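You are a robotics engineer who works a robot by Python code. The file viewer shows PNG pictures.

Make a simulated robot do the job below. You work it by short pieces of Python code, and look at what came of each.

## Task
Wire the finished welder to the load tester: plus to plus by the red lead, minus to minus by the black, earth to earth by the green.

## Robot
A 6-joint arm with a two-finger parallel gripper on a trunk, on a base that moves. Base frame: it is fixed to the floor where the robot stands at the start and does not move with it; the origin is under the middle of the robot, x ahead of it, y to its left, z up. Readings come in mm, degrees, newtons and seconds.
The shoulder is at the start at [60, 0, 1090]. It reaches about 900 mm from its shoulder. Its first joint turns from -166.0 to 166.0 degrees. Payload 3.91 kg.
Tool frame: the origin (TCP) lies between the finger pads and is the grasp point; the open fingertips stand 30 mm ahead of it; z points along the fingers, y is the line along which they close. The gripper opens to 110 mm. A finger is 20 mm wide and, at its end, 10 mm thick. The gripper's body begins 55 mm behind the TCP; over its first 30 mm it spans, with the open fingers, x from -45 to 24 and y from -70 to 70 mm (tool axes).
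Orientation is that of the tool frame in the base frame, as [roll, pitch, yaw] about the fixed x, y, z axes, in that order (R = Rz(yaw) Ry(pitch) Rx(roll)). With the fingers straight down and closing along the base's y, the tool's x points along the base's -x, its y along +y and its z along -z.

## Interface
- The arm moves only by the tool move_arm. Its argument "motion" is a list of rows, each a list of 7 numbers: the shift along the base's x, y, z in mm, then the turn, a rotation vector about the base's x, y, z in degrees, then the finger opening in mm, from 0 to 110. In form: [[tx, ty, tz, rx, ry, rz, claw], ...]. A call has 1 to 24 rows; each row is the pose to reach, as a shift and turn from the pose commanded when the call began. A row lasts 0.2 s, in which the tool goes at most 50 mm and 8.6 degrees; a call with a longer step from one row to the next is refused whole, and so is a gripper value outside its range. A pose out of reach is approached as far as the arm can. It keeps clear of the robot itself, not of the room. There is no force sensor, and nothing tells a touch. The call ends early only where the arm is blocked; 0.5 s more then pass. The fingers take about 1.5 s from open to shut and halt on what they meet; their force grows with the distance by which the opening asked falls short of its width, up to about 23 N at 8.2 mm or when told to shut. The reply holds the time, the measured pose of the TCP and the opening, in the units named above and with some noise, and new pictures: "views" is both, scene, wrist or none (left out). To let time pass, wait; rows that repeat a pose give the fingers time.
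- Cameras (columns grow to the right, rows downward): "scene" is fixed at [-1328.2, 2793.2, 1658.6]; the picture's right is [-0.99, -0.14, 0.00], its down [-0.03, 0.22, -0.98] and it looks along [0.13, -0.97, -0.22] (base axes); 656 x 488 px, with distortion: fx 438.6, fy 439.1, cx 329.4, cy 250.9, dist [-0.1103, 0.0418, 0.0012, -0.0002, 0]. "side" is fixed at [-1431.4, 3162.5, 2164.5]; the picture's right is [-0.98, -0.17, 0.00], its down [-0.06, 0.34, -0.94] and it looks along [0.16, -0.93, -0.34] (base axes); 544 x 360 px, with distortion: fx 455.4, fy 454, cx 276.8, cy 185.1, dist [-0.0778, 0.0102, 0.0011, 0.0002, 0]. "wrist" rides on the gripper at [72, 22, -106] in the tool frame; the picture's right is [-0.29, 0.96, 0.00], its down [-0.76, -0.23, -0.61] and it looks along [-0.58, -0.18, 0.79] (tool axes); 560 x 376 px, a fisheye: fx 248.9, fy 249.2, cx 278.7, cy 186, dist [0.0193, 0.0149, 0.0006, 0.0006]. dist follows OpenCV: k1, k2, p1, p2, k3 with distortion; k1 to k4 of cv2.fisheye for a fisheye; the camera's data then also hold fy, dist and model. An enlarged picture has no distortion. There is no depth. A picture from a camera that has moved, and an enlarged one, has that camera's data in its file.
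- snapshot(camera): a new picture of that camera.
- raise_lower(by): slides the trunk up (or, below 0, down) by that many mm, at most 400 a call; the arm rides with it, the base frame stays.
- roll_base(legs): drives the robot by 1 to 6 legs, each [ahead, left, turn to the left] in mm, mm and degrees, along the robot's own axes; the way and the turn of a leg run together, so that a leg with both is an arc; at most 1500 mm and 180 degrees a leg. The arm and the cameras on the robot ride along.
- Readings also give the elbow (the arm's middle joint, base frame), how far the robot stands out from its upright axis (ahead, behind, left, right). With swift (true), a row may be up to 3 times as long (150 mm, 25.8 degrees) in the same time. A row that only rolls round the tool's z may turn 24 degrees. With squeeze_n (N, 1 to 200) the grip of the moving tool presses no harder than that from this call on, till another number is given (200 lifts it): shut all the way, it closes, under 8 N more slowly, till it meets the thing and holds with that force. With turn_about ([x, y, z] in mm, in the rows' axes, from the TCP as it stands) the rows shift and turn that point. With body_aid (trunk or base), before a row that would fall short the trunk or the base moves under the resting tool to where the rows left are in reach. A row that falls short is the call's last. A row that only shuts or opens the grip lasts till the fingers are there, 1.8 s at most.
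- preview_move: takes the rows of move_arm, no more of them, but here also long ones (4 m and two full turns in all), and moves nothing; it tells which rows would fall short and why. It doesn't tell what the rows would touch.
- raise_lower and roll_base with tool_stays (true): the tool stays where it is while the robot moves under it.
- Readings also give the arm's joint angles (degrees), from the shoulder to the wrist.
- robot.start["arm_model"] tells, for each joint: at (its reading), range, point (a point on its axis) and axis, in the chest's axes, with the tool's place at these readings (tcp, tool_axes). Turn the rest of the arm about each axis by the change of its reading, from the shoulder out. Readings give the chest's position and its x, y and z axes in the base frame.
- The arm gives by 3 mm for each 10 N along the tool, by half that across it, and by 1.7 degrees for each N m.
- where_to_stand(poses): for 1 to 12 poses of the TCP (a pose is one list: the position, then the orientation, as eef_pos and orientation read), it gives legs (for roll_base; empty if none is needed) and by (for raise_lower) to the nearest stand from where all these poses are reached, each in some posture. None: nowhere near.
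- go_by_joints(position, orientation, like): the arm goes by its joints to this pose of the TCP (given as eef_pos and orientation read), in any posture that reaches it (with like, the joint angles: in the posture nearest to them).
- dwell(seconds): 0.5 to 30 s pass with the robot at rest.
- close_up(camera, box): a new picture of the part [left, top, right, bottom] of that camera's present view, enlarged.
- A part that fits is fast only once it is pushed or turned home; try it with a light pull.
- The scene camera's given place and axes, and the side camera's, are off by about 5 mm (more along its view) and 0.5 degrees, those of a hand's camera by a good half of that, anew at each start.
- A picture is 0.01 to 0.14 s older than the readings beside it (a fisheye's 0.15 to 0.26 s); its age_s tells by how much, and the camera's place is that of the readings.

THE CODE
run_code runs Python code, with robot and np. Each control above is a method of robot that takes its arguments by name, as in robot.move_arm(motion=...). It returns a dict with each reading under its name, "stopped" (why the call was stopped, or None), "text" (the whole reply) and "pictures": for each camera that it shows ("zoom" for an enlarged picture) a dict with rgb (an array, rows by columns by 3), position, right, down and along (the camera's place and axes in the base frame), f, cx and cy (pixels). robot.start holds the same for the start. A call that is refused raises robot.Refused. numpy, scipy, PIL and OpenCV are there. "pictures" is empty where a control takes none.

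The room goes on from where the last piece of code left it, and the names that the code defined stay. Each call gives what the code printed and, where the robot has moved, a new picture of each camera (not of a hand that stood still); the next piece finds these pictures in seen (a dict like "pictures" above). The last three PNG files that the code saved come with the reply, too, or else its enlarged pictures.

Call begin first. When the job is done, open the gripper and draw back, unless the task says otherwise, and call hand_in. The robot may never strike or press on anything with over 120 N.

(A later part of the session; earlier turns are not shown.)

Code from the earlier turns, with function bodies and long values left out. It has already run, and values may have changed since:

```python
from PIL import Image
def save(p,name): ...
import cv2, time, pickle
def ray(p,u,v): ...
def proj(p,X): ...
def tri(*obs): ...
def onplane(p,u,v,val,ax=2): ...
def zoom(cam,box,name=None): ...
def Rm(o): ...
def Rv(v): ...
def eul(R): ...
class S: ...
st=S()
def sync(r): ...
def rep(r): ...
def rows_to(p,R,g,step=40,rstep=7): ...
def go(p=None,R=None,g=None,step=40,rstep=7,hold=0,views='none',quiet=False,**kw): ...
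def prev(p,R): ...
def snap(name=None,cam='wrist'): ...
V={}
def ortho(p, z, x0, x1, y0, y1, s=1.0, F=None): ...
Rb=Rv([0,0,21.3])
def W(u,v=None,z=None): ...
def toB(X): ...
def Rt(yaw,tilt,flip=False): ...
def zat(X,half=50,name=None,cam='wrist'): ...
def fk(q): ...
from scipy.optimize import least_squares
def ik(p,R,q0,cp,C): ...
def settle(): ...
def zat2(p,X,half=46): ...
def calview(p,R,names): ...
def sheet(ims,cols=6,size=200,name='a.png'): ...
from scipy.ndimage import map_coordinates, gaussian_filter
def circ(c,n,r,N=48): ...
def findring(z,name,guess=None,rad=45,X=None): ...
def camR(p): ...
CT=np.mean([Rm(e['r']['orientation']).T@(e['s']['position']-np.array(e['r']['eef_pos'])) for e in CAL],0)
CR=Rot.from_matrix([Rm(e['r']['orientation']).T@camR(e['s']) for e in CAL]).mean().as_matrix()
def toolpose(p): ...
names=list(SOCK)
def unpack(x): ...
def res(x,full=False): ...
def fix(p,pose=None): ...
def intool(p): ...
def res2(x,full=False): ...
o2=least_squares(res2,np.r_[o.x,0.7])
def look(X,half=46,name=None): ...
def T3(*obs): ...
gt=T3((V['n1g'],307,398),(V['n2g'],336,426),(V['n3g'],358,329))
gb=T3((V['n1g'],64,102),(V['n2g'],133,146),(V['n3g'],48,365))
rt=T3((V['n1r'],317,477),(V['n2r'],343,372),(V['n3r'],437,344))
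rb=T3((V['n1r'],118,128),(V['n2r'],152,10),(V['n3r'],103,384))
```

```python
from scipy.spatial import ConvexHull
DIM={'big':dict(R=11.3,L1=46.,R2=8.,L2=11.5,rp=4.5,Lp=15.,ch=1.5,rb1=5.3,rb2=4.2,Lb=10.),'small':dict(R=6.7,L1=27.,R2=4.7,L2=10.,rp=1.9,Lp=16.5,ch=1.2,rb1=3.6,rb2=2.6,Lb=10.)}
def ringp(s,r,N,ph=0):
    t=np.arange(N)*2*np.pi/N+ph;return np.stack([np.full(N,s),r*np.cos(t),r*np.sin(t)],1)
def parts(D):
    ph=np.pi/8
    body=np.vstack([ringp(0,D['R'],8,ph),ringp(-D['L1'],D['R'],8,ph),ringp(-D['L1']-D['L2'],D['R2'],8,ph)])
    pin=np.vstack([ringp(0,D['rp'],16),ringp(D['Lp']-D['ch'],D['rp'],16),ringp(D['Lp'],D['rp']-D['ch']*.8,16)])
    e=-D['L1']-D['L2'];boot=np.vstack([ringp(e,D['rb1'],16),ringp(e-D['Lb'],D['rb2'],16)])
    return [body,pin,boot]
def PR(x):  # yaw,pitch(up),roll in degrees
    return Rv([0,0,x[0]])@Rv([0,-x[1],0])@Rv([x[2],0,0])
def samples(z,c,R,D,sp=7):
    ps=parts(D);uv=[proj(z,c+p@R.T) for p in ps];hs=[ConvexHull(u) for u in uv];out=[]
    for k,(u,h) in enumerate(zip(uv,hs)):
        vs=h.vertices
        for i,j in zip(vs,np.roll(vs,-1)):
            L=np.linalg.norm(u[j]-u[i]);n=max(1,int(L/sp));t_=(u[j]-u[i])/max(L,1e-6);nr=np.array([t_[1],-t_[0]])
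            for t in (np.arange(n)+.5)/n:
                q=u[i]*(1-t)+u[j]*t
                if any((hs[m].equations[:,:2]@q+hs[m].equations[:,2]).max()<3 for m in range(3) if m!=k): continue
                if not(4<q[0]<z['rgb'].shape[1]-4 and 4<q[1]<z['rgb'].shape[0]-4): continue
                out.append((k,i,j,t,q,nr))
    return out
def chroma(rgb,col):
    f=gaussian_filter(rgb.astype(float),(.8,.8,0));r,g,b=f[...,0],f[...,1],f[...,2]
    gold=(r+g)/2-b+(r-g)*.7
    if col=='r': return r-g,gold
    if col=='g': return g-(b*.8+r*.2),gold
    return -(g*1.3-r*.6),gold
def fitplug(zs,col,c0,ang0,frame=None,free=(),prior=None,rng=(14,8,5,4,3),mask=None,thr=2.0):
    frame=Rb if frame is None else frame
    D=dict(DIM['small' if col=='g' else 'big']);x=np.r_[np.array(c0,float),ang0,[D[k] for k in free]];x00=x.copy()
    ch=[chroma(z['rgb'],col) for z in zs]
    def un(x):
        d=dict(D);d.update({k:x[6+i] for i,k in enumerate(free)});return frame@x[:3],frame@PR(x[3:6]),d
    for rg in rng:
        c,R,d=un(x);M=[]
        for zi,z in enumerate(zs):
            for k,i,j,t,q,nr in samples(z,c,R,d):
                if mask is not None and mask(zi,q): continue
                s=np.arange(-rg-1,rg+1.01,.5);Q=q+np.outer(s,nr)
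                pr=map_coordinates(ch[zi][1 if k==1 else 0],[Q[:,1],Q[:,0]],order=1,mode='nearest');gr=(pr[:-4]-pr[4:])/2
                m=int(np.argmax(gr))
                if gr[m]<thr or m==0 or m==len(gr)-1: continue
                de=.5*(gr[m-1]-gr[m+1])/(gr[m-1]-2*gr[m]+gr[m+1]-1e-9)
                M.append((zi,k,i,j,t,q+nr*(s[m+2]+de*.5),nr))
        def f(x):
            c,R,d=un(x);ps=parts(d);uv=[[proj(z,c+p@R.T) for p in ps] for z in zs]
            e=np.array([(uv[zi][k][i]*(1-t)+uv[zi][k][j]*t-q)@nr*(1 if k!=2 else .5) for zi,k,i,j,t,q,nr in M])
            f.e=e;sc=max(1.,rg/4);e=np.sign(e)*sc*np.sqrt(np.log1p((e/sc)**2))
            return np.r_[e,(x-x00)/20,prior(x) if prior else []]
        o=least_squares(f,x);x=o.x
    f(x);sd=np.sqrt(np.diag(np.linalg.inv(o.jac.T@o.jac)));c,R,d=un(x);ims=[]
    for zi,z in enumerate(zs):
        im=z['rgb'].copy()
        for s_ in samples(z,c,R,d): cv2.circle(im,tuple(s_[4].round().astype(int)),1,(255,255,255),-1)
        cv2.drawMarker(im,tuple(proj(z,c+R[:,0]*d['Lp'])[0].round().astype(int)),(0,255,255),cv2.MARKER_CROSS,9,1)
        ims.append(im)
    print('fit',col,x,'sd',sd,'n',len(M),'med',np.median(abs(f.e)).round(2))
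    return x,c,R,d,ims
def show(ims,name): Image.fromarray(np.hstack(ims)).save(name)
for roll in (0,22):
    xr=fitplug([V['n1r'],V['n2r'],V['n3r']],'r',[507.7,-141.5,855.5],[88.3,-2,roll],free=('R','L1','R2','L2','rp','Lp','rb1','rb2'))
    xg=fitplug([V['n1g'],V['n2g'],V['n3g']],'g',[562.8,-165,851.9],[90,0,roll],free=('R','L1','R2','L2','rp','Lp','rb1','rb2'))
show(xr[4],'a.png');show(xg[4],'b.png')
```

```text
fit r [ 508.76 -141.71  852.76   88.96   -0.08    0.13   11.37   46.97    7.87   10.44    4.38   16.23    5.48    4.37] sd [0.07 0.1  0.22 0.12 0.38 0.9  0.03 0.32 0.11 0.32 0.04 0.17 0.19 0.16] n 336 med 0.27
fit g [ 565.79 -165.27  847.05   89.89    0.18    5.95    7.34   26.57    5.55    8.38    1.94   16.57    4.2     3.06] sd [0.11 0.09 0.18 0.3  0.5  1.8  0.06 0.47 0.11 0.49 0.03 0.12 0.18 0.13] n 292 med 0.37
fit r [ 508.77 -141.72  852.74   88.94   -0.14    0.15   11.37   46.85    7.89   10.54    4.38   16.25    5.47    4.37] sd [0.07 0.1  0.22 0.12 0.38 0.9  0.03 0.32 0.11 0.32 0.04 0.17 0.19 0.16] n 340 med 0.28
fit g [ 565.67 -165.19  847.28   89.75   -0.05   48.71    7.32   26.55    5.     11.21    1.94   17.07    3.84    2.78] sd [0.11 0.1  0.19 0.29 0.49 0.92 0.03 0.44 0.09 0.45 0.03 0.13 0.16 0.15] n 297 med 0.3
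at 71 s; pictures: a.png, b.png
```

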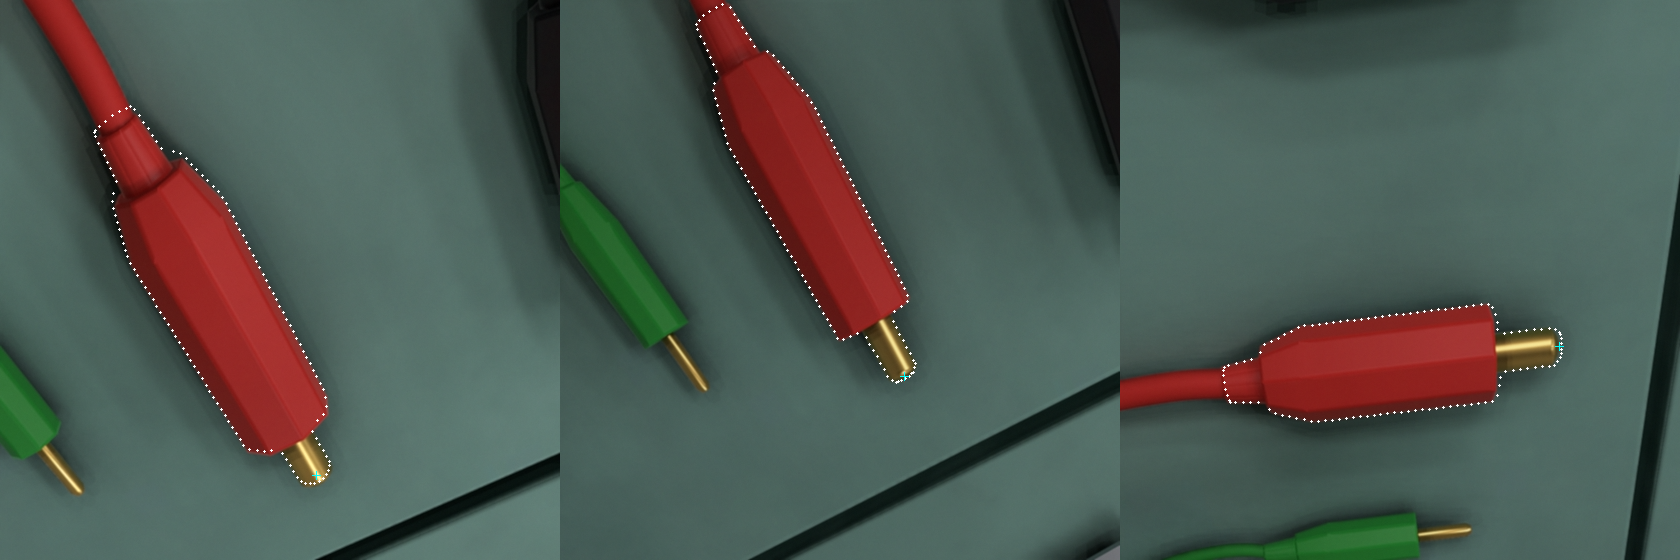

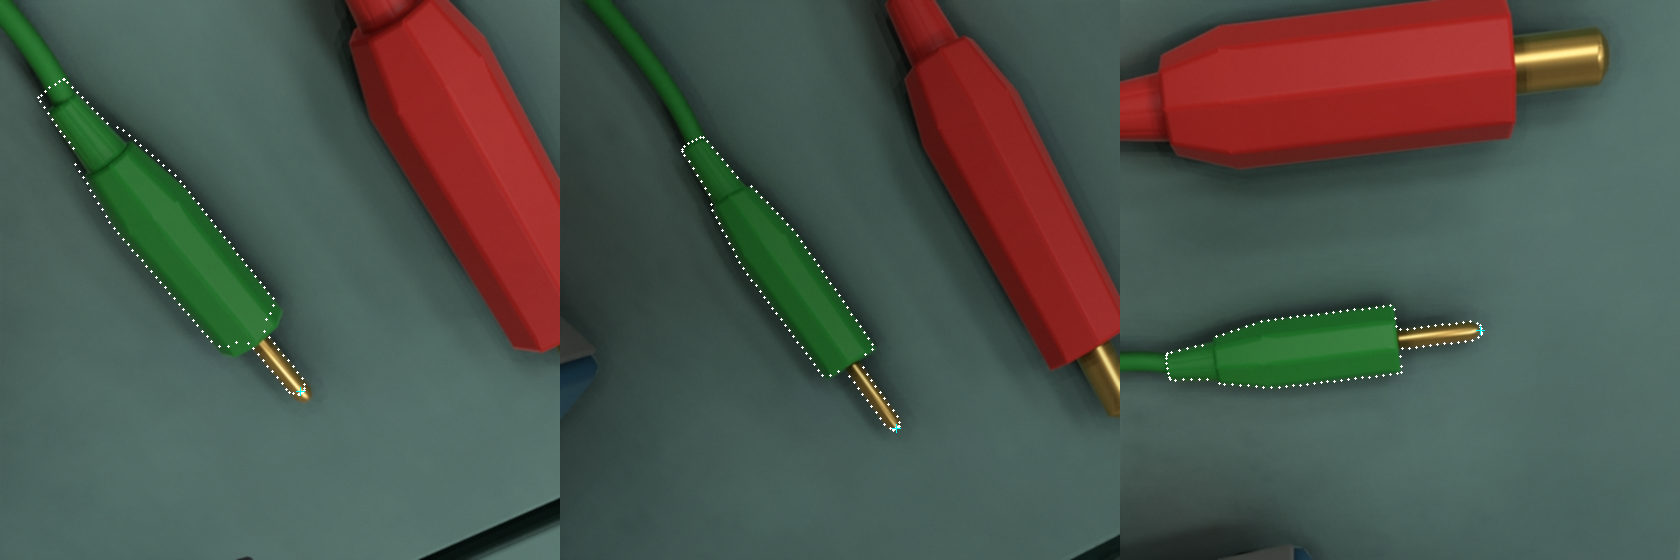

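```python
go(W(490,-170,960),Rt(20,40))
go(W(490,-160,930),Rt(20,42));settle()
V['n4g']=look(W(564,-180,850),50)
V['n4r']=look(W(508,-165,855),70)
go(W(500,-200,930),Rt(70,40));settle()
V['n5g']=look(W(564,-180,850),50)
V['n5r']=look(W(508,-165,855),50)
FR=('R','L1','R2','L2','rp','Lp','rb1','rb2')
xr=fitplug([V['n%dr'%i] for i in (1,2,3,4,5)],'r',[508.3,-141.5,854.5],[89,0,0],free=FR,rng=(20,14,10,8,8))
xg=fitplug([V['n%dg'%i] for i in (1,2,3,4,5)],'g',[564,-165,850],[90,0,0],free=FR,rng=(20,14,10,8,8))
show(xr[4][2:],'a.png');show(xg[4][2:],'b.png')
```

```text
t 72.1 pos [518.4, 20.8, 962.4] ori [-179.8, 40.0, -138.6] err [0.12 1.19 2.4 ] [-0.12 -0.1  -0.03] g 109.8 J [-46.2, 25.0, 0.0, 79.8, -25.3, 40.9, 39.9] stopped None
t 72.7 pos [515.4, 29.4, 931.2] ori [-179.7, 41.8, -138.5] err [0.75 0.48 1.2 ] [-0.3  0.  -0. ] g 109.8 J [-47.4, 27.5, 0.0, 82.6, -31.5, 35.4, 47.2] stopped None
t 76.0 pos [538.3, -3.7, 930.9] ori [180.0, 40.1, -88.5] err [-0.2   1.01  0.9 ] [0.1 0.  0.2] g 109.8 J [-28.0, 27.8, 0.0, 81.6, 37.8, 45.3, -63.6] stopped None
fit r [ 506.64 -143.35  861.01   89.01    0.27    0.34   10.86   44.71    7.66    9.52    4.18   15.32    5.34    4.25] sd [0.03 0.06 0.05 0.05 0.08 0.35 0.01 0.18 0.05 0.17 0.04 0.09 0.14 0.08] n 600 med 0.75
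fit g [ 560.51 -165.13  857.14   90.07    0.35   -9.48    6.94   26.11    4.93    9.73    1.85   15.88    3.96    2.61] sd [0.04 0.05 0.05 0.11 0.11 0.67 0.02 0.28 0.06 0.3  0.03 0.08 0.11 0.09] n 438 med 0.75
at 77 s; pictures: scene, wrist, side, a.png, b.png
```

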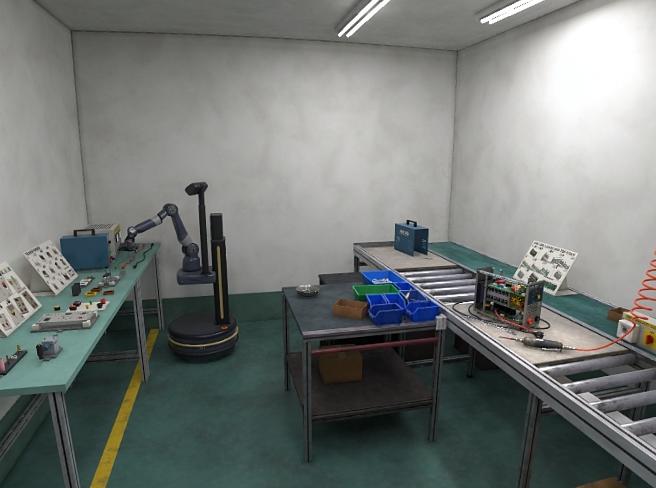

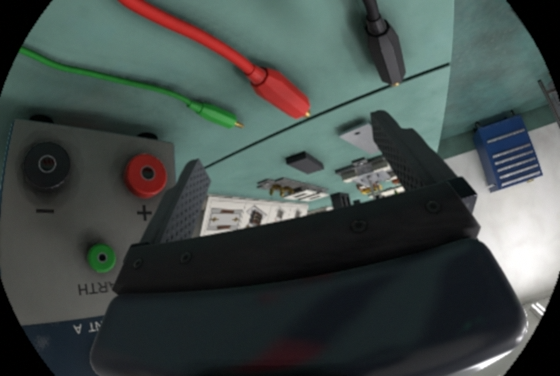

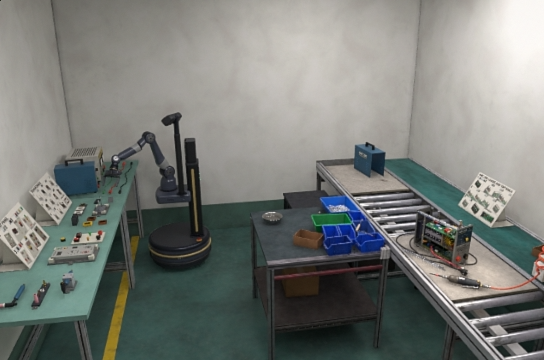

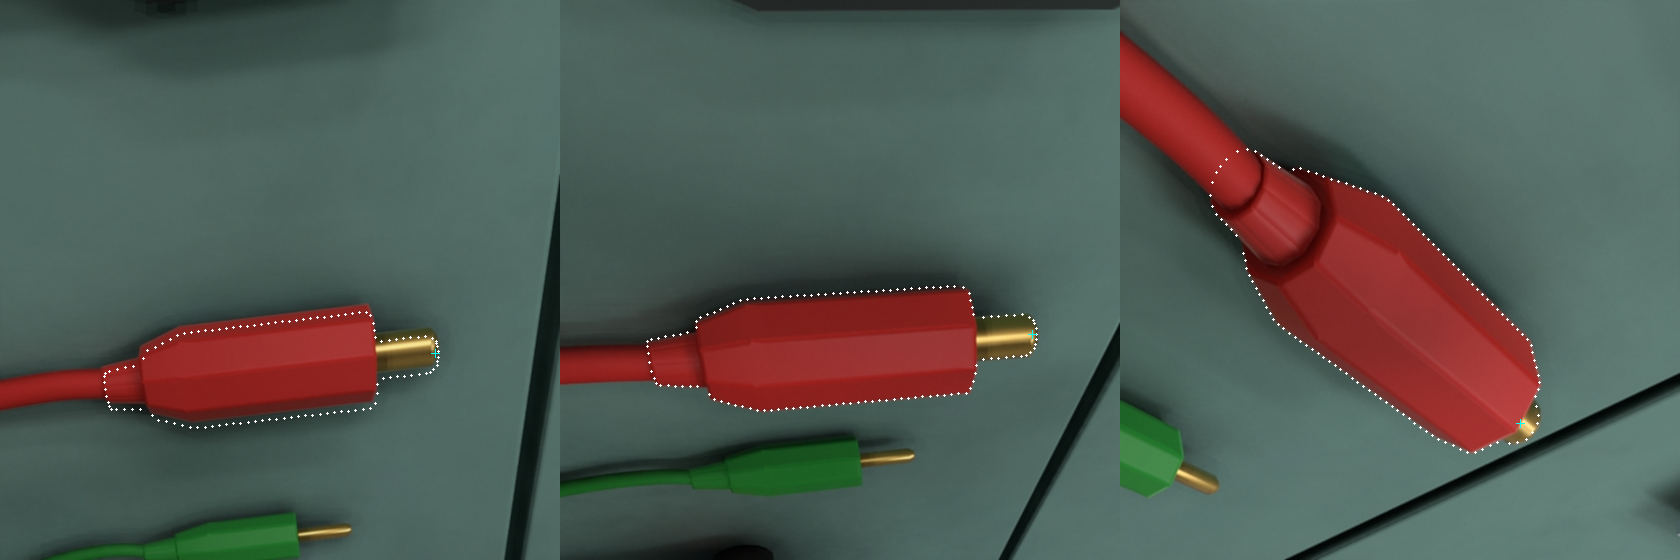

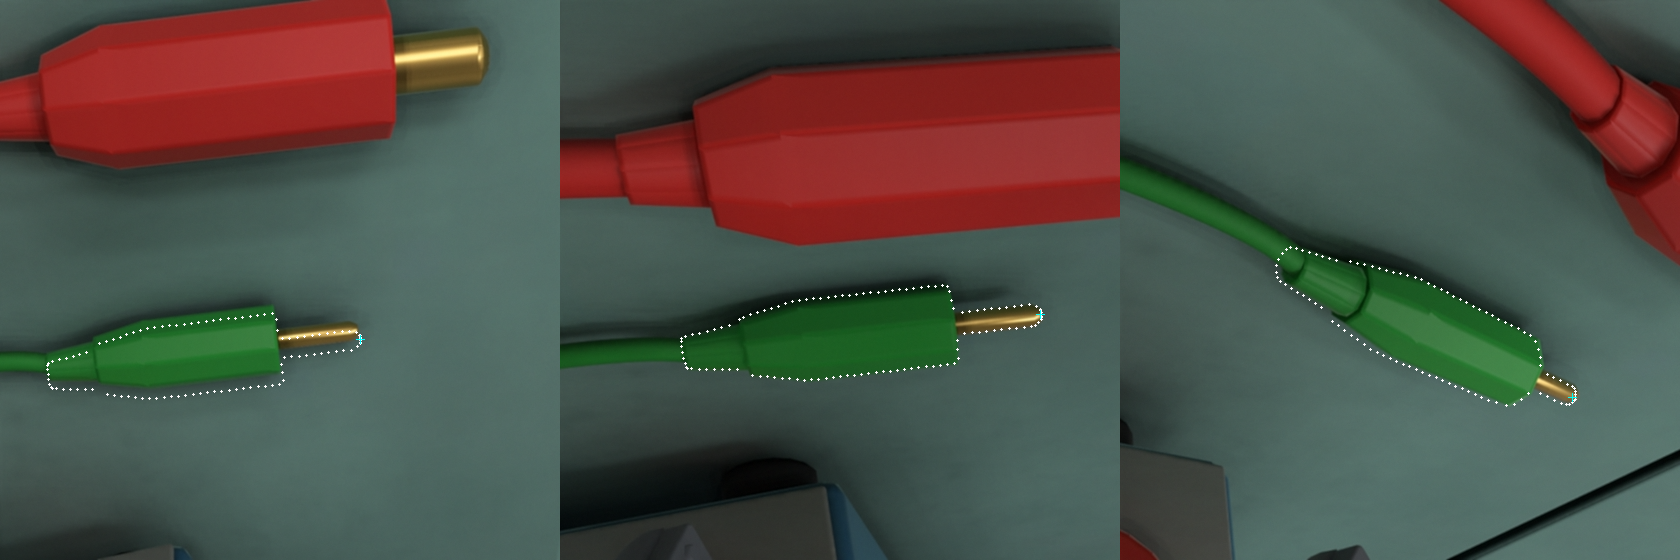

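```python
DIM['big'].update(R=10.86,L1=44.7,R2=7.66,L2=9.7,rp=4.2,Lp=15.3,rb1=5.3,rb2=4.2)
DIM['small'].update(R=6.95,L1=26.,R2=4.9,L2=10.,rp=1.87,Lp=16.,rb1=3.7,rb2=2.6)
POBS=[]
import io,contextlib
for i in (1,2,3,4,5):
    for col,c0,a0 in (('r',[506.64,-143.35,861.],[89,0,0]),('g',[560.5,-165.1,857.1],[90,0,0])):
        z=V['n%d%s'%(i,col)]
        with contextlib.redirect_stdout(io.StringIO()):
            x,c,R,d,ims=fitplug([z],col,c0,a0,rng=(20,14,10,5,3),prior=lambda x:np.r_[(x[4]-0)/.3,(x[2]-c0[2])/.5,x[5]/2])
        POBS.append((i-1,col+'0',z,proj(z,c)[0]));POBS.append((i-1,col+'1',z,proj(z,c-R[:,0]*35)[0]));print(i,col,x)
pn=['r0','r1','g0','g1']
def raw(z): return z['tp']
def res3(x):
    dt,dr=x[:3],x[3:6];n0=len(o2.x);Pp={n:x[n0+3*i:n0+3+3*i] for i,n in enumerate(pn)};dv=x[n0+12:].reshape(-1,6);out=[]
    for k,n,z,c in POBS:
        p,R=z['tp'];p=p+dv[k,:3];R=Rv(dv[k,3:])@R
        Rc=R@Rv(dr)@CR;pc=p+R@(CT+dt);q=Rc.T@(Pp[n]-pc)
        out+=list((q[:2]/q[2]*z['f']+[z['cx'],z['cy']]-c)/1.5)
    return np.r_[res2(x[:n0]),out,(dv/[.6,.6,.6,.12,.12,.12]).ravel()]
o3=least_squares(res3,np.r_[o2.x,W(506,-143,861),W(506,-178,861),W(560,-165,857),W(560,-200,857),np.zeros(30)])
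n0=len(o2.x);dt,dr,Sx,dv=unpack(o3.x[:n0-1]);sd=np.sqrt(np.diag(np.linalg.inv(o3.jac.T@o3.jac)))
print('dt',dt,sd[:3],'dr',dr,sd[3:6],'cost',o3.cost)
for i,n in enumerate(names): print(n,toB(Sx[n]))
for i,n in enumerate(pn): print(n,toB(o3.x[n0+3*i:n0+3+3*i]),sd[n0+3*i:n0+3+3*i])
print(o3.x[n0+12:].reshape(-1,6))
```

```text
1 r [ 506.54 -144.78  861.38   89.09    0.04    0.29]
1 g [ 560.9  -166.01  856.3    89.84   -0.13    1.52]
2 r [ 506.63 -142.39  861.87   88.9    -0.2     2.22]
2 g [ 561.   -164.42  856.75   89.82    0.02    0.28]
3 r [ 504.95 -143.53  860.75   89.      0.05   -0.29]
3 g [ 559.11 -165.47  855.91   89.74    0.05    4.64]
4 r [ 507.02 -143.16  860.87   89.02    0.14   -1.22]
4 g [ 562.08 -164.96  856.3    89.67    0.07   -0.39]
5 r [ 506.67 -142.9   860.67   89.12    0.22   -0.09]
5 g [ 561.04 -163.73  856.08   89.77   -0.01   -0.31]
dt [ 0.41 -2.96  0.54] [0.43 0.45 0.56] dr [0.34 0.07 0.09] [0.14 0.12 0.11] cost 20.781484053320668
w+ [ 600.07 -222.87  899.01]
w- [ 611.02 -294.52  898.84]
wE [ 605.37 -258.7   957.3 ]
tE [ 615.63 -541.02  904.88]
t- [ 622.69 -640.6   905.  ]
t+ [ 629.62 -739.88  905.07]
r0 [ 506.48 -143.14  860.66] [0.42 0.5  0.71]
r1 [ 505.91 -178.26  860.54] [0.43 0.43 0.68]
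g0 [ 560.17 -165.08  856.89] [0.58 0.5  0.72]
g1 [ 560.02 -199.94  856.88] [0.61 0.45 0.71]
[[-0.56  0.79  0.04  0.06  0.06 -0.  ]
 [-0.01 -0.74 -0.29 -0.04  0.03 -0.02]
 [ 0.83  0.57  0.54  0.04 -0.07  0.02]
 [-0.31 -0.21 -0.28 -0.01  0.01 -0.01]
 [ 0.04 -0.41 -0.   -0.02 -0.02 -0.01]]
at 77 s; pictures: none, as the robot has not moved
```

```python
SOCK={n:Sx[n].copy() for n in names};DT,DR=dt.copy(),dr.copy();ZB=850.6
def tcp_grip(gp,yaw,tilt,clear=1.5,zax=None):
    # gp: (u,v) of the middle of the contact, zax: height of the plug's axis
    R=Rb.T@Rt(yaw,tilt);a=Rv([0,0,yaw])@[1,0,0];t=np.radians(tilt)
    h=ZB+clear+10*abs(np.sin(t))
    S_=np.array([(x,z) for x in np.linspace(-10,10,81) for z in np.linspace(-40,0,161)])
    P=np.outer(S_[:,0],R[:,0])+np.outer(S_[:,1],R[:,2]);m=abs(P[:,2]+h-zax)<2.5
    off=(P[m]@a).mean()
    tip=np.array([gp[0],gp[1],h])-a*off
    return W(tip-R[:,2]*30)
def ikq(p,R):
    r=st.last;q,e=ik(p,R,r['joint angles'],np.array(r['chest position']),np.array(r['chest axes']).T);return q.round(0),round(e,1)
for t in (-15,-20):
    p=tcp_grip((560.5,-178),90,t,1.5,857);print(toB(p),ikq(p,Rt(90,t)),ikq(p+[0,0,50],Rt(90,t)))
s=snap(cam='scene');u,v=proj(s,st.p)[0];print(u,v)
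go(W(500,-200,960),Rt(0,0));settle()
z=zat(st.p+[0,0,60],45,'a.png','scene')
V['h1']=z
for P in [(0,0,30),(-45,0,-55),(24,0,-55),(-45,0,-85),(-70,0,-85),(-70,0,-130),(72,22,-106)]: print(P,proj(z,st.p+st.R@np.array(P))[0])
```

```text
[ 560.5  -172.03  883.67] (array([-40.,  64.,   0.,  21., -12., 105., -53.]), np.float64(0.0)) (array([-40.,  65.,   0.,   9., -13., 115., -55.]), np.float64(0.0))
[ 560.5  -170.79  883.71] (array([-41.,  68.,   0.,  14., -16., 111., -53.]), np.float64(0.0)) (array([-41.,  74.,   0.,  -8., -19., 125., -59.]), np.float64(0.0))
127.07824316605502 257.1590029623404
t 79.3 pos [539.9, -1.9, 959.3] ori [-179.6, -0.2, -158.8] err [ 1.4   2.81 -0.7 ] [-0.45  0.04 -0.1 ] g 109.8 J [-37.4, 41.5, 0.0, 46.5, -0.1, 92.2, 37.0] stopped None
(0, 0, 30) [338.83 310.46]
(-45, 0, -55) [295.93 250.53]
(24, 0, -55) [351.54 248.04]
(-45, 0, -85) [293.51 228.56]
(-70, 0, -85) [273.17 229.43]
(-70, 0, -130) [269.44 196.24]
(72, 22, -106) [382.92 212.28]
at 80 s; pictures: scene, wrist, side, a.png
```

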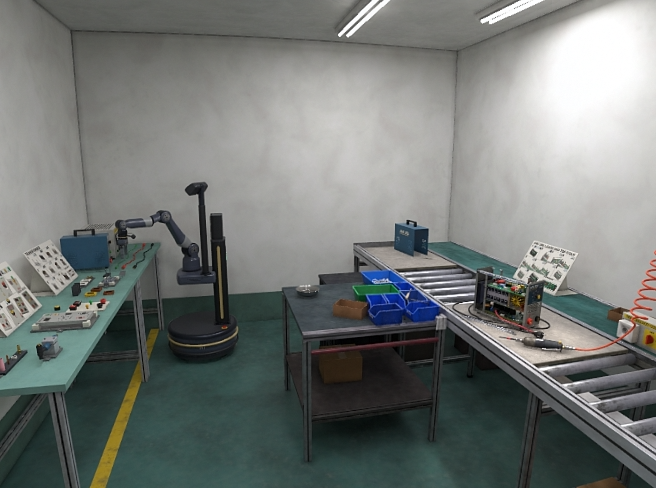

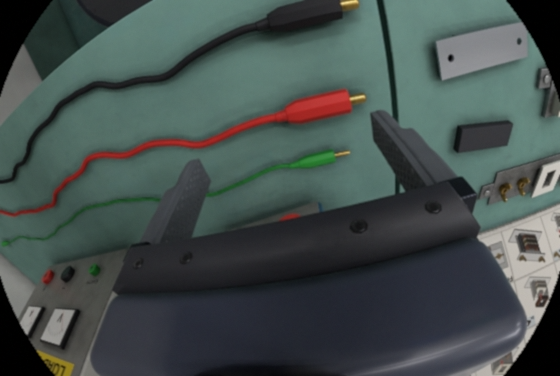

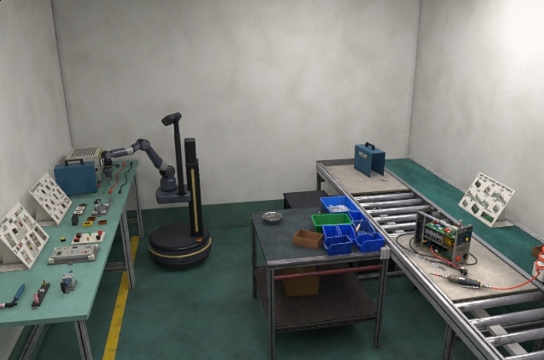

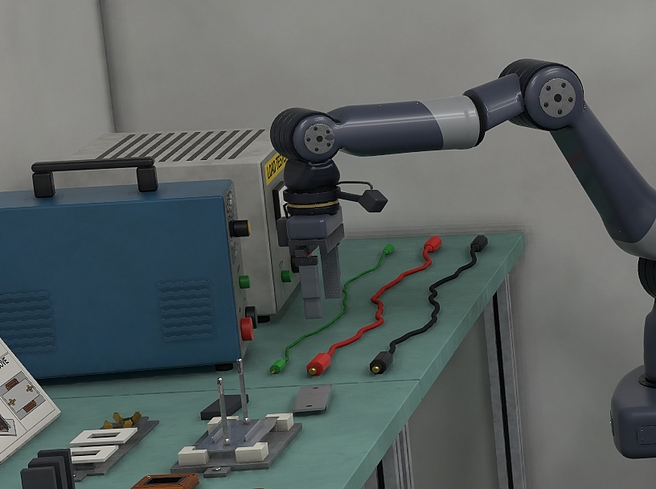

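```python
go(W(470,-260,1000),Rt(20,0),quiet=True)
r=robot.roll_base(legs=[[0,130,0]]); sync(r); print(toB(st.p),r['robot x, y, heading'])
go(W(490,-150,980),Rt(90,-20),g=32)
p=tcp_grip((560.5,-177),90,-20,1.5,857)
go(p+[0,0,45]);settle()
z=look(W(560,-178,857),60)
xg=fitplug([z],'g',[560.2,-165.1,857.1],[90,0,0],rng=(20,14,10,5,3),prior=lambda x:np.r_[(x[4]-0)/.3,(x[2]-857)/.1,x[5]/2])
show(xg[4],'a.png')
zat(st.p+[0,0,60],45,'b.png','scene')
```

```text
[ 472.16 -128.81 1000.7 ] [144.1, -376.5, 21.0]
t 85.2 pos [510.8, 38.3, 979.6] ori [179.8, -19.7, -68.7] err [-0.22  0.06 -0.4 ] [ 0.21  0.28 -0.07] g 32.2 J [-37.0, 38.2, 0.0, 50.6, -16.0, 102.9, -55.4] stopped None
t 86.2 pos [583.7, 45.3, 927.5] ori [179.7, -19.7, -68.8] err [-0.19 -0.11 -1.21] [ 0.18  0.37 -0.2 ] g 32.2 J [-31.3, 48.1, 0.0, 42.8, -16.9, 99.4, -60.2] stopped None
fit g [ 562.44 -164.44  856.97   89.9    -0.07   -0.94] sd [0.03 0.05 0.1  0.08 0.27 0.66] n 116 med 0.16
at 87 s; pictures: scene, wrist, side, a.png, b.png
```

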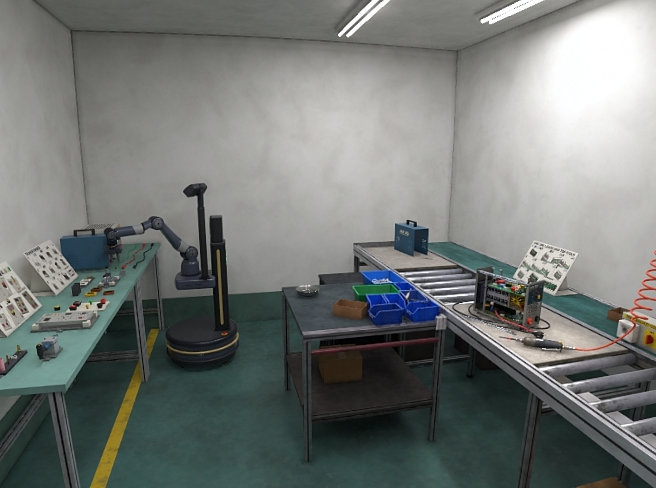

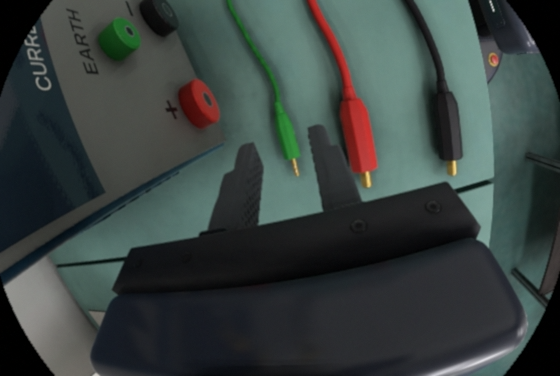

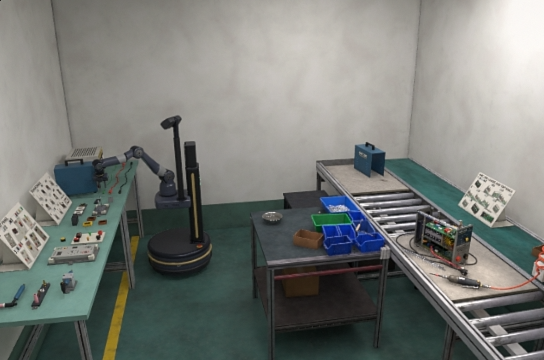

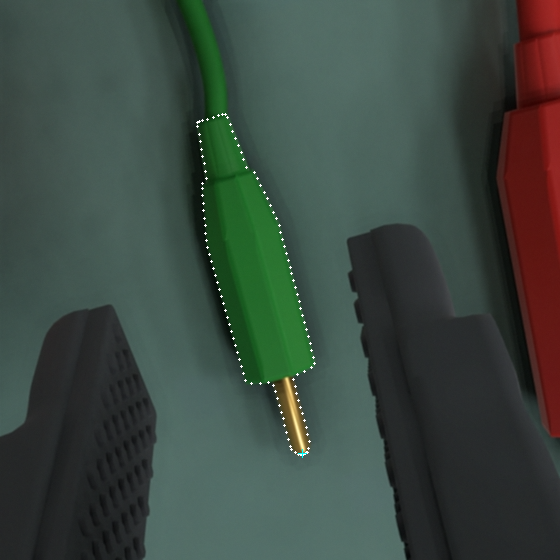

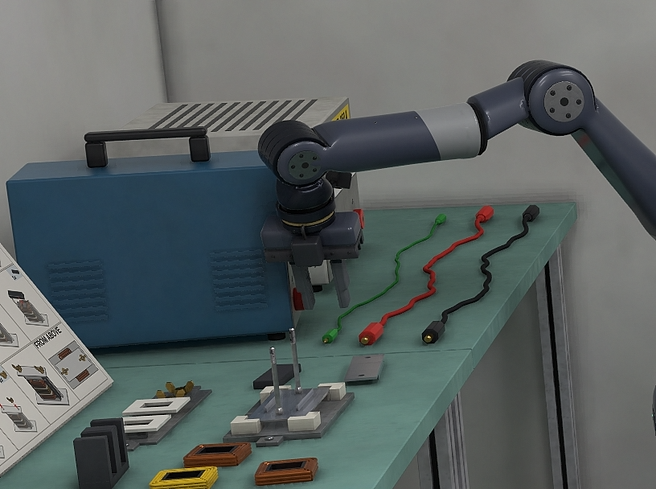

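```python
p=tcp_grip((561.8,-177),90,-20,1.5,857)
go(p+[0,0,10],step=15,quiet=True);go(p,step=5)
go(g=0,hold=1);
def inhand(col,c0,a0,name='a.png',half=50,prior=None,**kw):
    # pose of the plug in the frame H: tool turned so that it would lie level
    s=intool(snap());z=intool(zat2(s,HF@(np.array(c0)+[-12,0,0]),half))
    return z
go(p+[0,0,25],step=10);settle()
look(st.p-[0,0,25],60,'a.png')
```

```text
t 89.0 pos [585.0, 46.8, 882.9] ori [179.8, -19.8, -68.8] err [-0.1   0.92 -0.81] [ 0.12  0.25 -0.17] g 32.2 J [-31.3, 49.7, 0.0, 47.7, -16.8, 93.1, -58.4] stopped None
t 90.0 pos [584.6, 46.9, 883.1] ori [179.7, -19.9, -68.8] err [-0.5   1.02 -0.61] [-0.01  0.3  -0.2 ] g 11.6 J [-31.3, 49.7, 0.0, 47.7, -16.8, 93.2, -58.4] stopped None
t 91.1 pos [585.1, 46.2, 909.2] ori [179.7, -19.8, -68.8] err [-0.    0.32  0.49] [ 0.08  0.34 -0.2 ] g 11.6 J [-31.3, 48.8, 0.0, 44.9, -16.9, 96.7, -59.5] stopped None
at 92 s; pictures: scene, wrist, side, a.png
```

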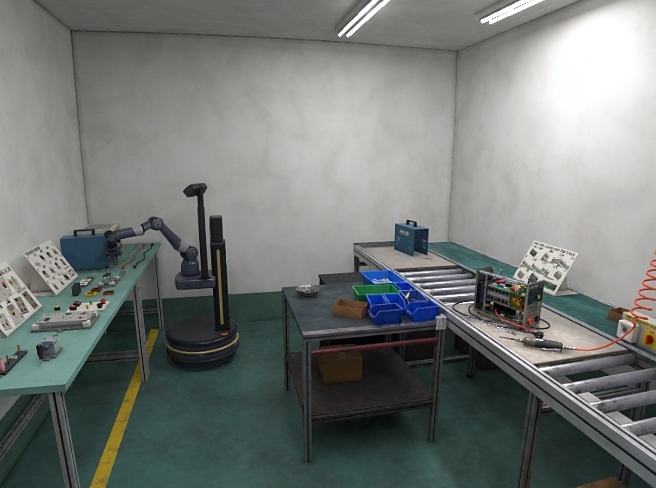

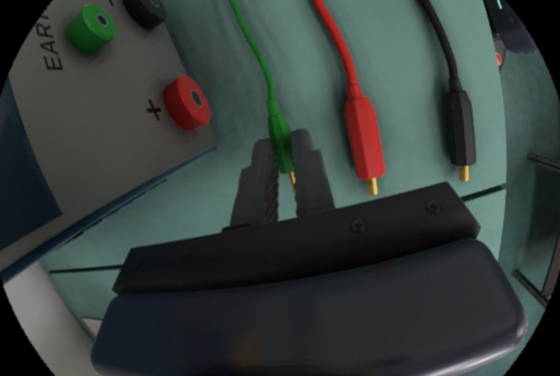

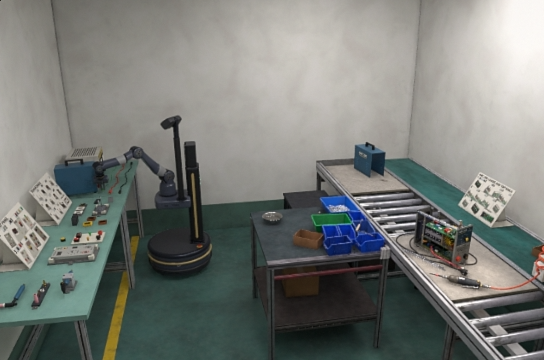

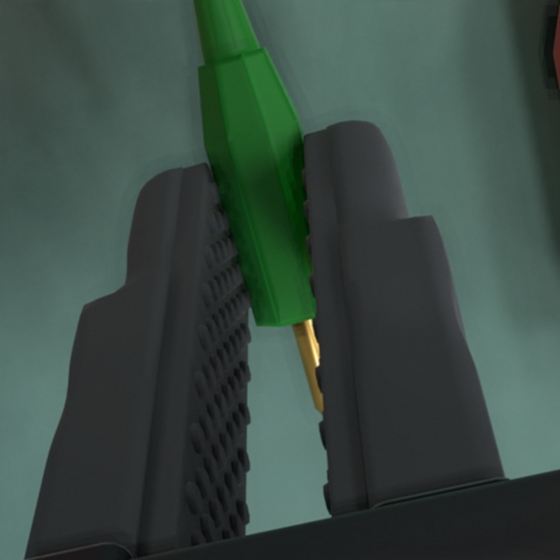

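```python
go(W(515,-171,920),step=15,quiet=True)
go(W(515,-280,920),step=15);settle()
snap('a.png')
zoom('side',[70,140,150,205],'b.png')
```

```text
t 94.8 pos [581.0, -74.9, 919.0] ori [179.8, -19.8, -68.8] err [-0.53 -1.1  -1.  ] [ 0.12  0.25 -0.17] g 11.6 J [-23.1, 33.0, 0.0, 69.1, -18.1, 86.2, -64.7] stopped None
at 95 s; pictures: scene, wrist, side, a.png, b.png
```

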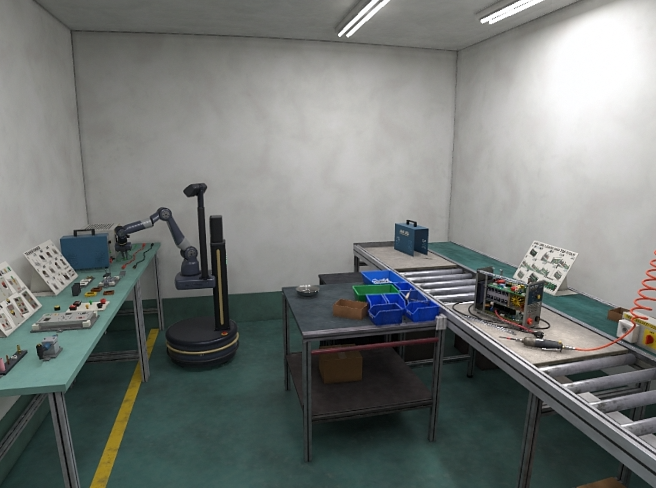

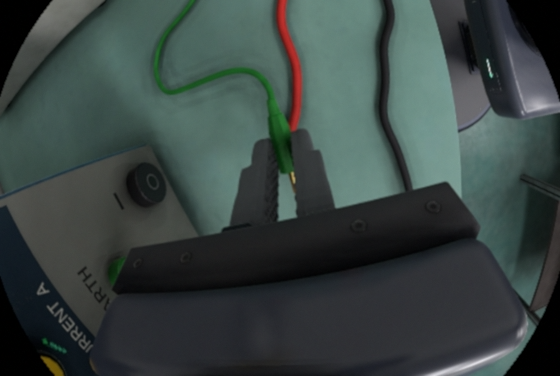

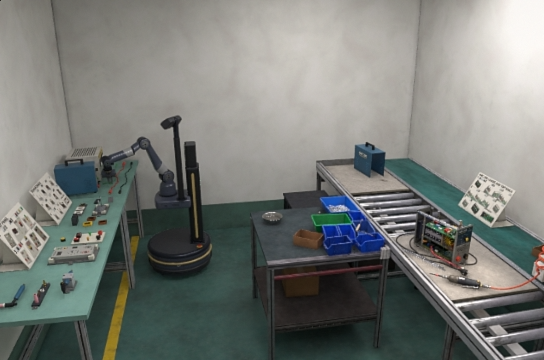

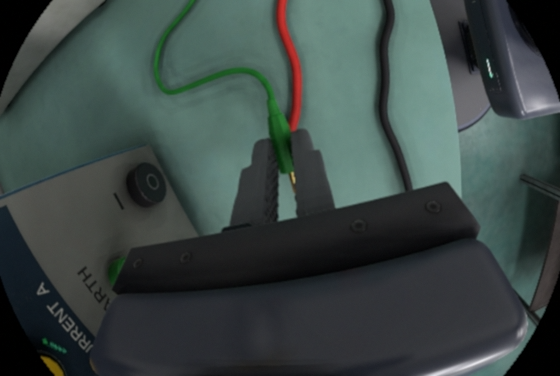

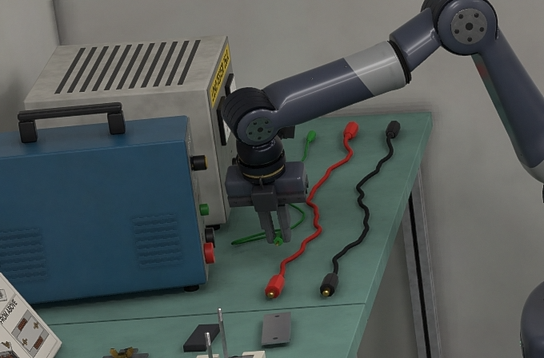

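```python
go(W(520,-350,920),step=15,quiet=True)
p=tcp_grip((545,-385),90,-20,1.5,857)
go(p+[0,0,20],step=15);settle()
snap('a.png')
zoom('side',[70,140,150,205],'b.png')
```

```text
t 98.5 pos [643.7, -155.1, 903.5] ori [179.7, -19.8, -68.8] err [-1.3  -1.09 -0.21] [ 0.08  0.34 -0.2 ] g 11.6 J [-11.3, 33.9, 0.0, 70.7, -19.7, 80.1, -74.8] stopped None
at 99 s; pictures: scene, wrist, side, a.png, b.png
```

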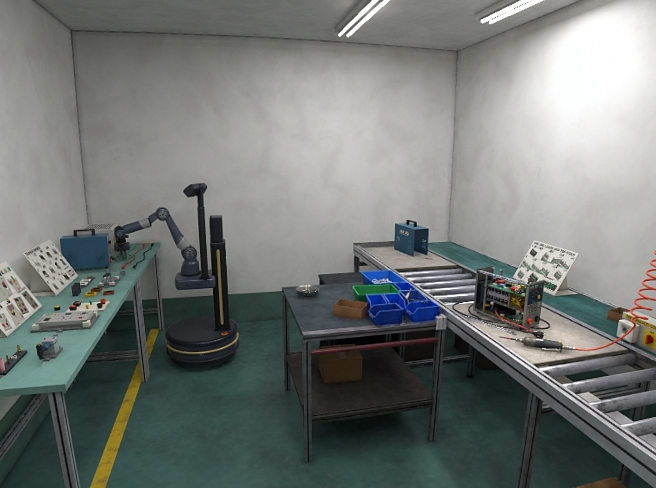

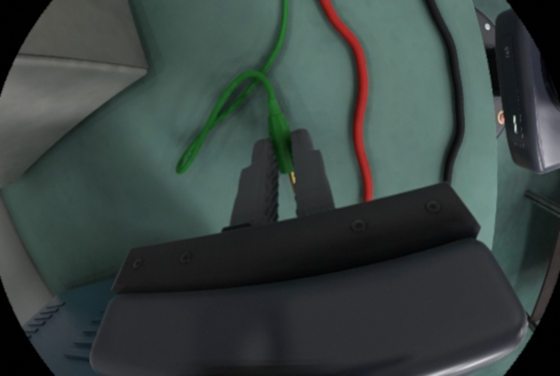

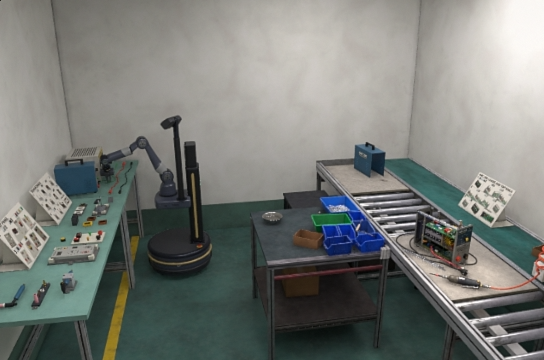

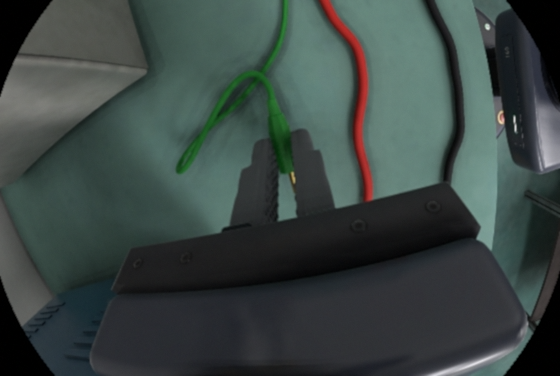

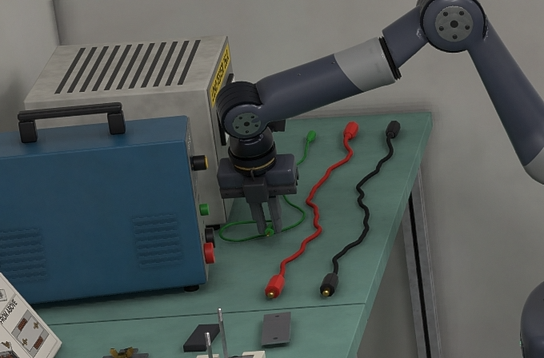

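```python
p=tcp_grip((545,-365),90,-20,1.8,857)
go(p+[0,0,12],step=10,quiet=True);go(p,step=5)
go(g=18,hold=2,quiet=True);go(g=30,hold=1,quiet=True)
go(p+[0,0,45],step=10);settle()
snap('a.png')
zoom('side',[70,140,150,205],'b.png')
```

```text
t 101.2 pos [639.3, -135.0, 883.2] ori [179.7, -19.8, -68.8] err [ 1.47  0.61 -0.81] [ 0.08  0.34 -0.2 ] g 11.6 J [-13.5, 35.7, 0.0, 71.3, -19.6, 78.6, -71.9] stopped None
t 104.4 pos [637.3, -135.6, 930.7] ori [-179.8, -19.9, -68.9] err [-0.53  0.01  1.69] [ 0.16 -0.14 -0.13] g 29.7 J [-13.7, 33.2, 0.0, 67.0, -19.5, 84.7, -73.9] stopped None
at 105 s; pictures: scene, wrist, side, a.png, b.png
```

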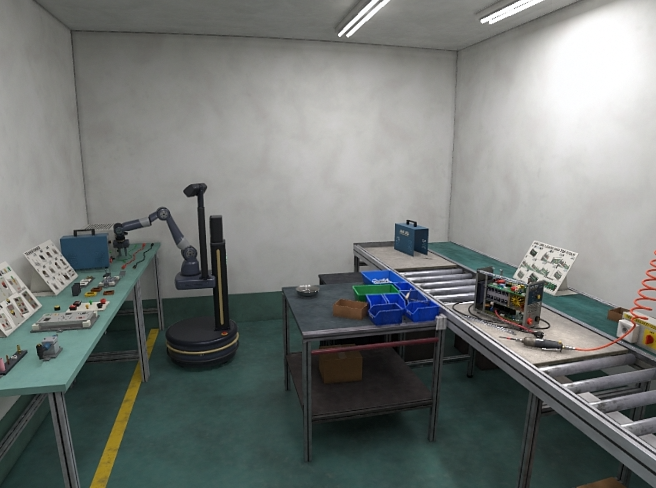

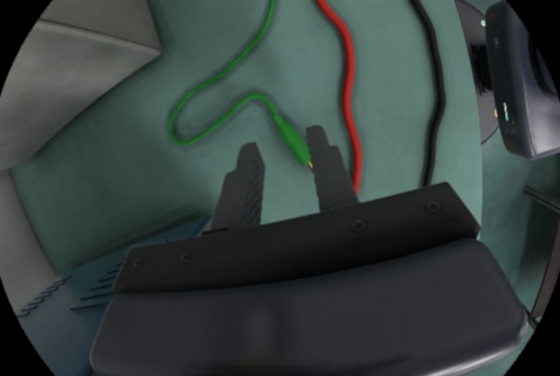

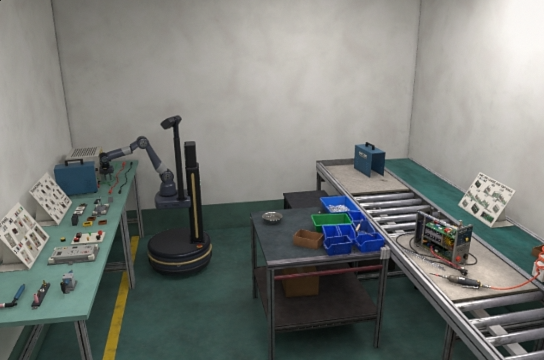

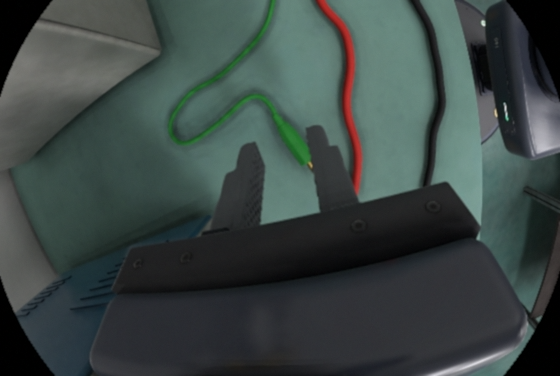

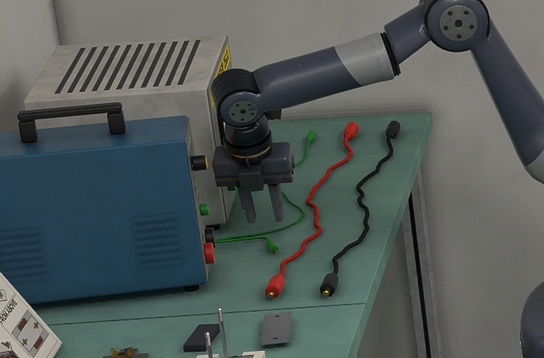

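```python
go(W(480,-380,1000),Rt(70,0),quiet=True)
go(W(450,-400,1020),Rt(0,20),g=110,quiet=True)
r=robot.roll_base(legs=[[0,-230,0]]); sync(r); print(toB(st.p),r['robot x, y, heading'])
go(W(500,-900,980),Rt(-60,20))
go(W(500,-940,960),Rt(-80,15));settle()
V['f1']=look(W(500,-950,860),130,'a.png')
```

```text
[ 446.08 -628.47 1020.7 ] [223.0, -590.6, 20.6]
t 113.1 pos [795.6, -657.4, 978.8] ori [179.9, 19.7, 141.2] err [ 2.83 -0.5  -1.2 ] [ 0.26  0.18 -0.07] g 109.7 J [26.6, 25.3, 0.0, 70.0, -11.3, 68.2, 35.7] stopped None
t 114.1 pos [809.0, -693.0, 959.1] ori [179.9, 15.1, 121.0] err [ 1.7   1.16 -0.9 ] [-0.04 -0.13 -0.27] g 109.7 J [30.0, 33.0, 0.0, 61.4, -11.7, 76.0, 51.7] stopped None
at 115 s; pictures: scene, wrist, side, a.png
```

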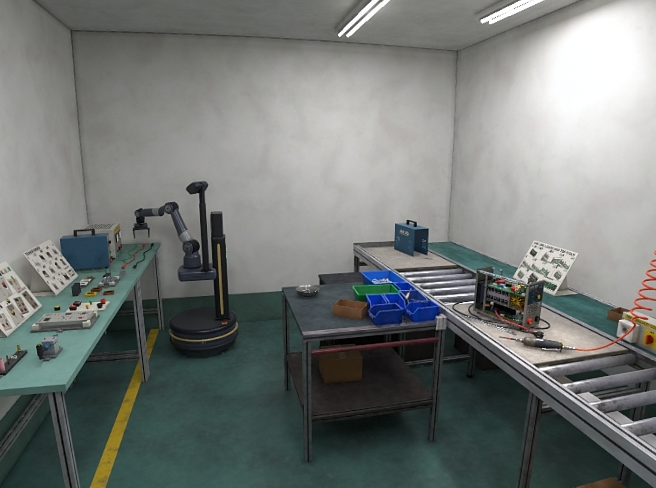

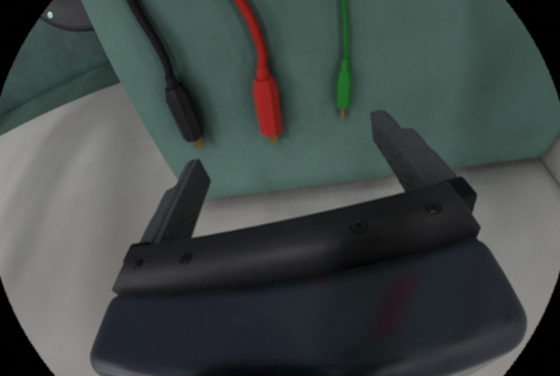

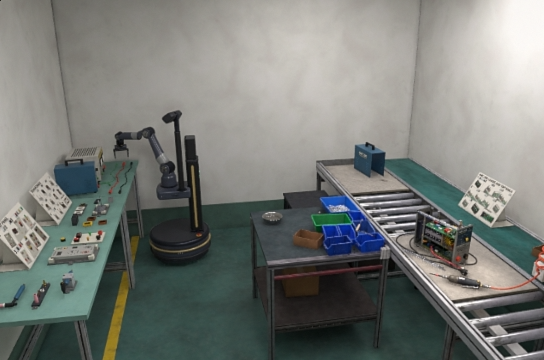

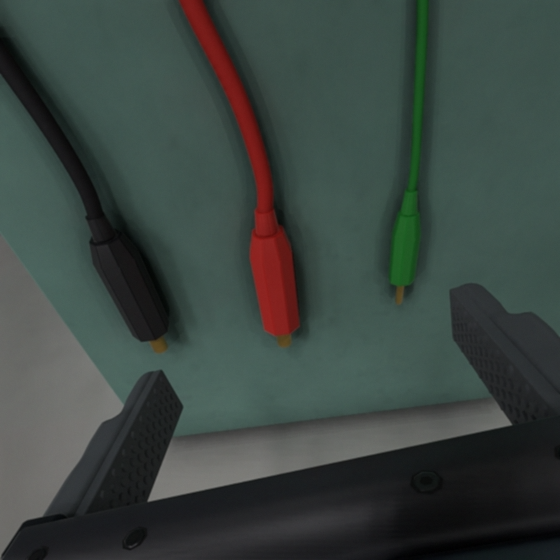

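```python
def zax(col): return ZB+(6.4 if col=='g' else 10.05)
def benchfit(col,c0,yaw0,name=None,half=48,rng=(20,14,10,5,3),**kw):
    a=Rv([0,0,yaw0])@[1,0,0];c0=np.array([c0[0],c0[1],zax(col)])
    z=look(W(c0-a*(12 if col=='g' else 25)),half)
    o=fitplug([z],col,c0,[yaw0,0,0],rng=rng,prior=lambda x:np.r_[x[4]/.2,(x[2]-zax(col))/.05,x[5]/3],**kw)
    if name: show(o[4],name)
    return o
def guess(p,col,tip,boot):
    t=toB(onplane(p,*tip,zax(col)));b=toB(onplane(p,*boot,zax(col)));a=(t-b)/np.linalg.norm(t-b)
    print('len',np.linalg.norm(t-b));return (t-a*15.5)[:2],np.degrees(np.arctan2(a[1],a[0]))
FAR={}
for col,tip,boot in (('g',(400,303),(411,193)),('r',(285,345),(265,213)),('k',(161,349),(95,218))):
    c0,y0=guess(V['f1'],col,tip,boot);FAR[col]=benchfit(col,c0,y0)
show([FAR[c][4][0] for c in 'krg'],'a.png')
def topmap(ps,name,u0=330,u1=700,v0=-1050,v1=-80,s=1.2,z=855):
    ims=[]
    for p in ps:
        im=ortho(p,z,u0,u1,v0,v1,s,F=W).copy()
        for u in range(350,u1,50):
            y=int((u1-u)*s);cv2.line(im,(0,y),(8,y),(255,255,0),1);cv2.putText(im,str(u),(10,y+4),0,.4,(255,255,0),1)
            for v in range(-100,v0,-50): cv2.circle(im,(int((v1-v)*s),y),1,(255,255,0),-1)
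        for v in range(-100,v0,-100): cv2.putText(im,str(v),(int((v1-v)*s)-15,12),0,.4,(255,255,0),1)
        ims.append(im)
    Image.fromarray(np.vstack(ims)).save(name)
go(W(480,-800,1100),Rt(-30,15),quiet=True)
go(W(520,-600,1180),Rt(0,10));settle()
topmap([fix(snap())],'b.png')
```

```text
len 60.575830727315385
fit g [ 560.88 -972.53  856.99  -90.08   -0.02    1.12] sd [0.04 0.07 0.05 0.1  0.17 1.39] n 104 med 0.19
len 79.77164842132153
fit r [ 492.79 -987.94  860.7   -91.16    0.07   -0.28] sd [0.04 0.09 0.05 0.06 0.19 0.46] n 132 med 0.63
len 78.54764830561516
fit k [ 419.14 -979.58  860.65  -90.6     0.25    4.17] sd [0.05 0.09 0.05 0.11 0.18 1.12] n 102 med 0.31
t 118.5 pos [703.8, -368.4, 1178.6] ori [-179.9, 10.2, -158.5] err [ 1.37  1.72 -1.4 ] [-0.02 -0.22  0.18] g 109.7 J [-4.7, 25.0, 0.0, 34.2, -0.8, 110.7, 3.7] stopped None
at 119 s; pictures: scene, wrist, side, a.png, b.png
```

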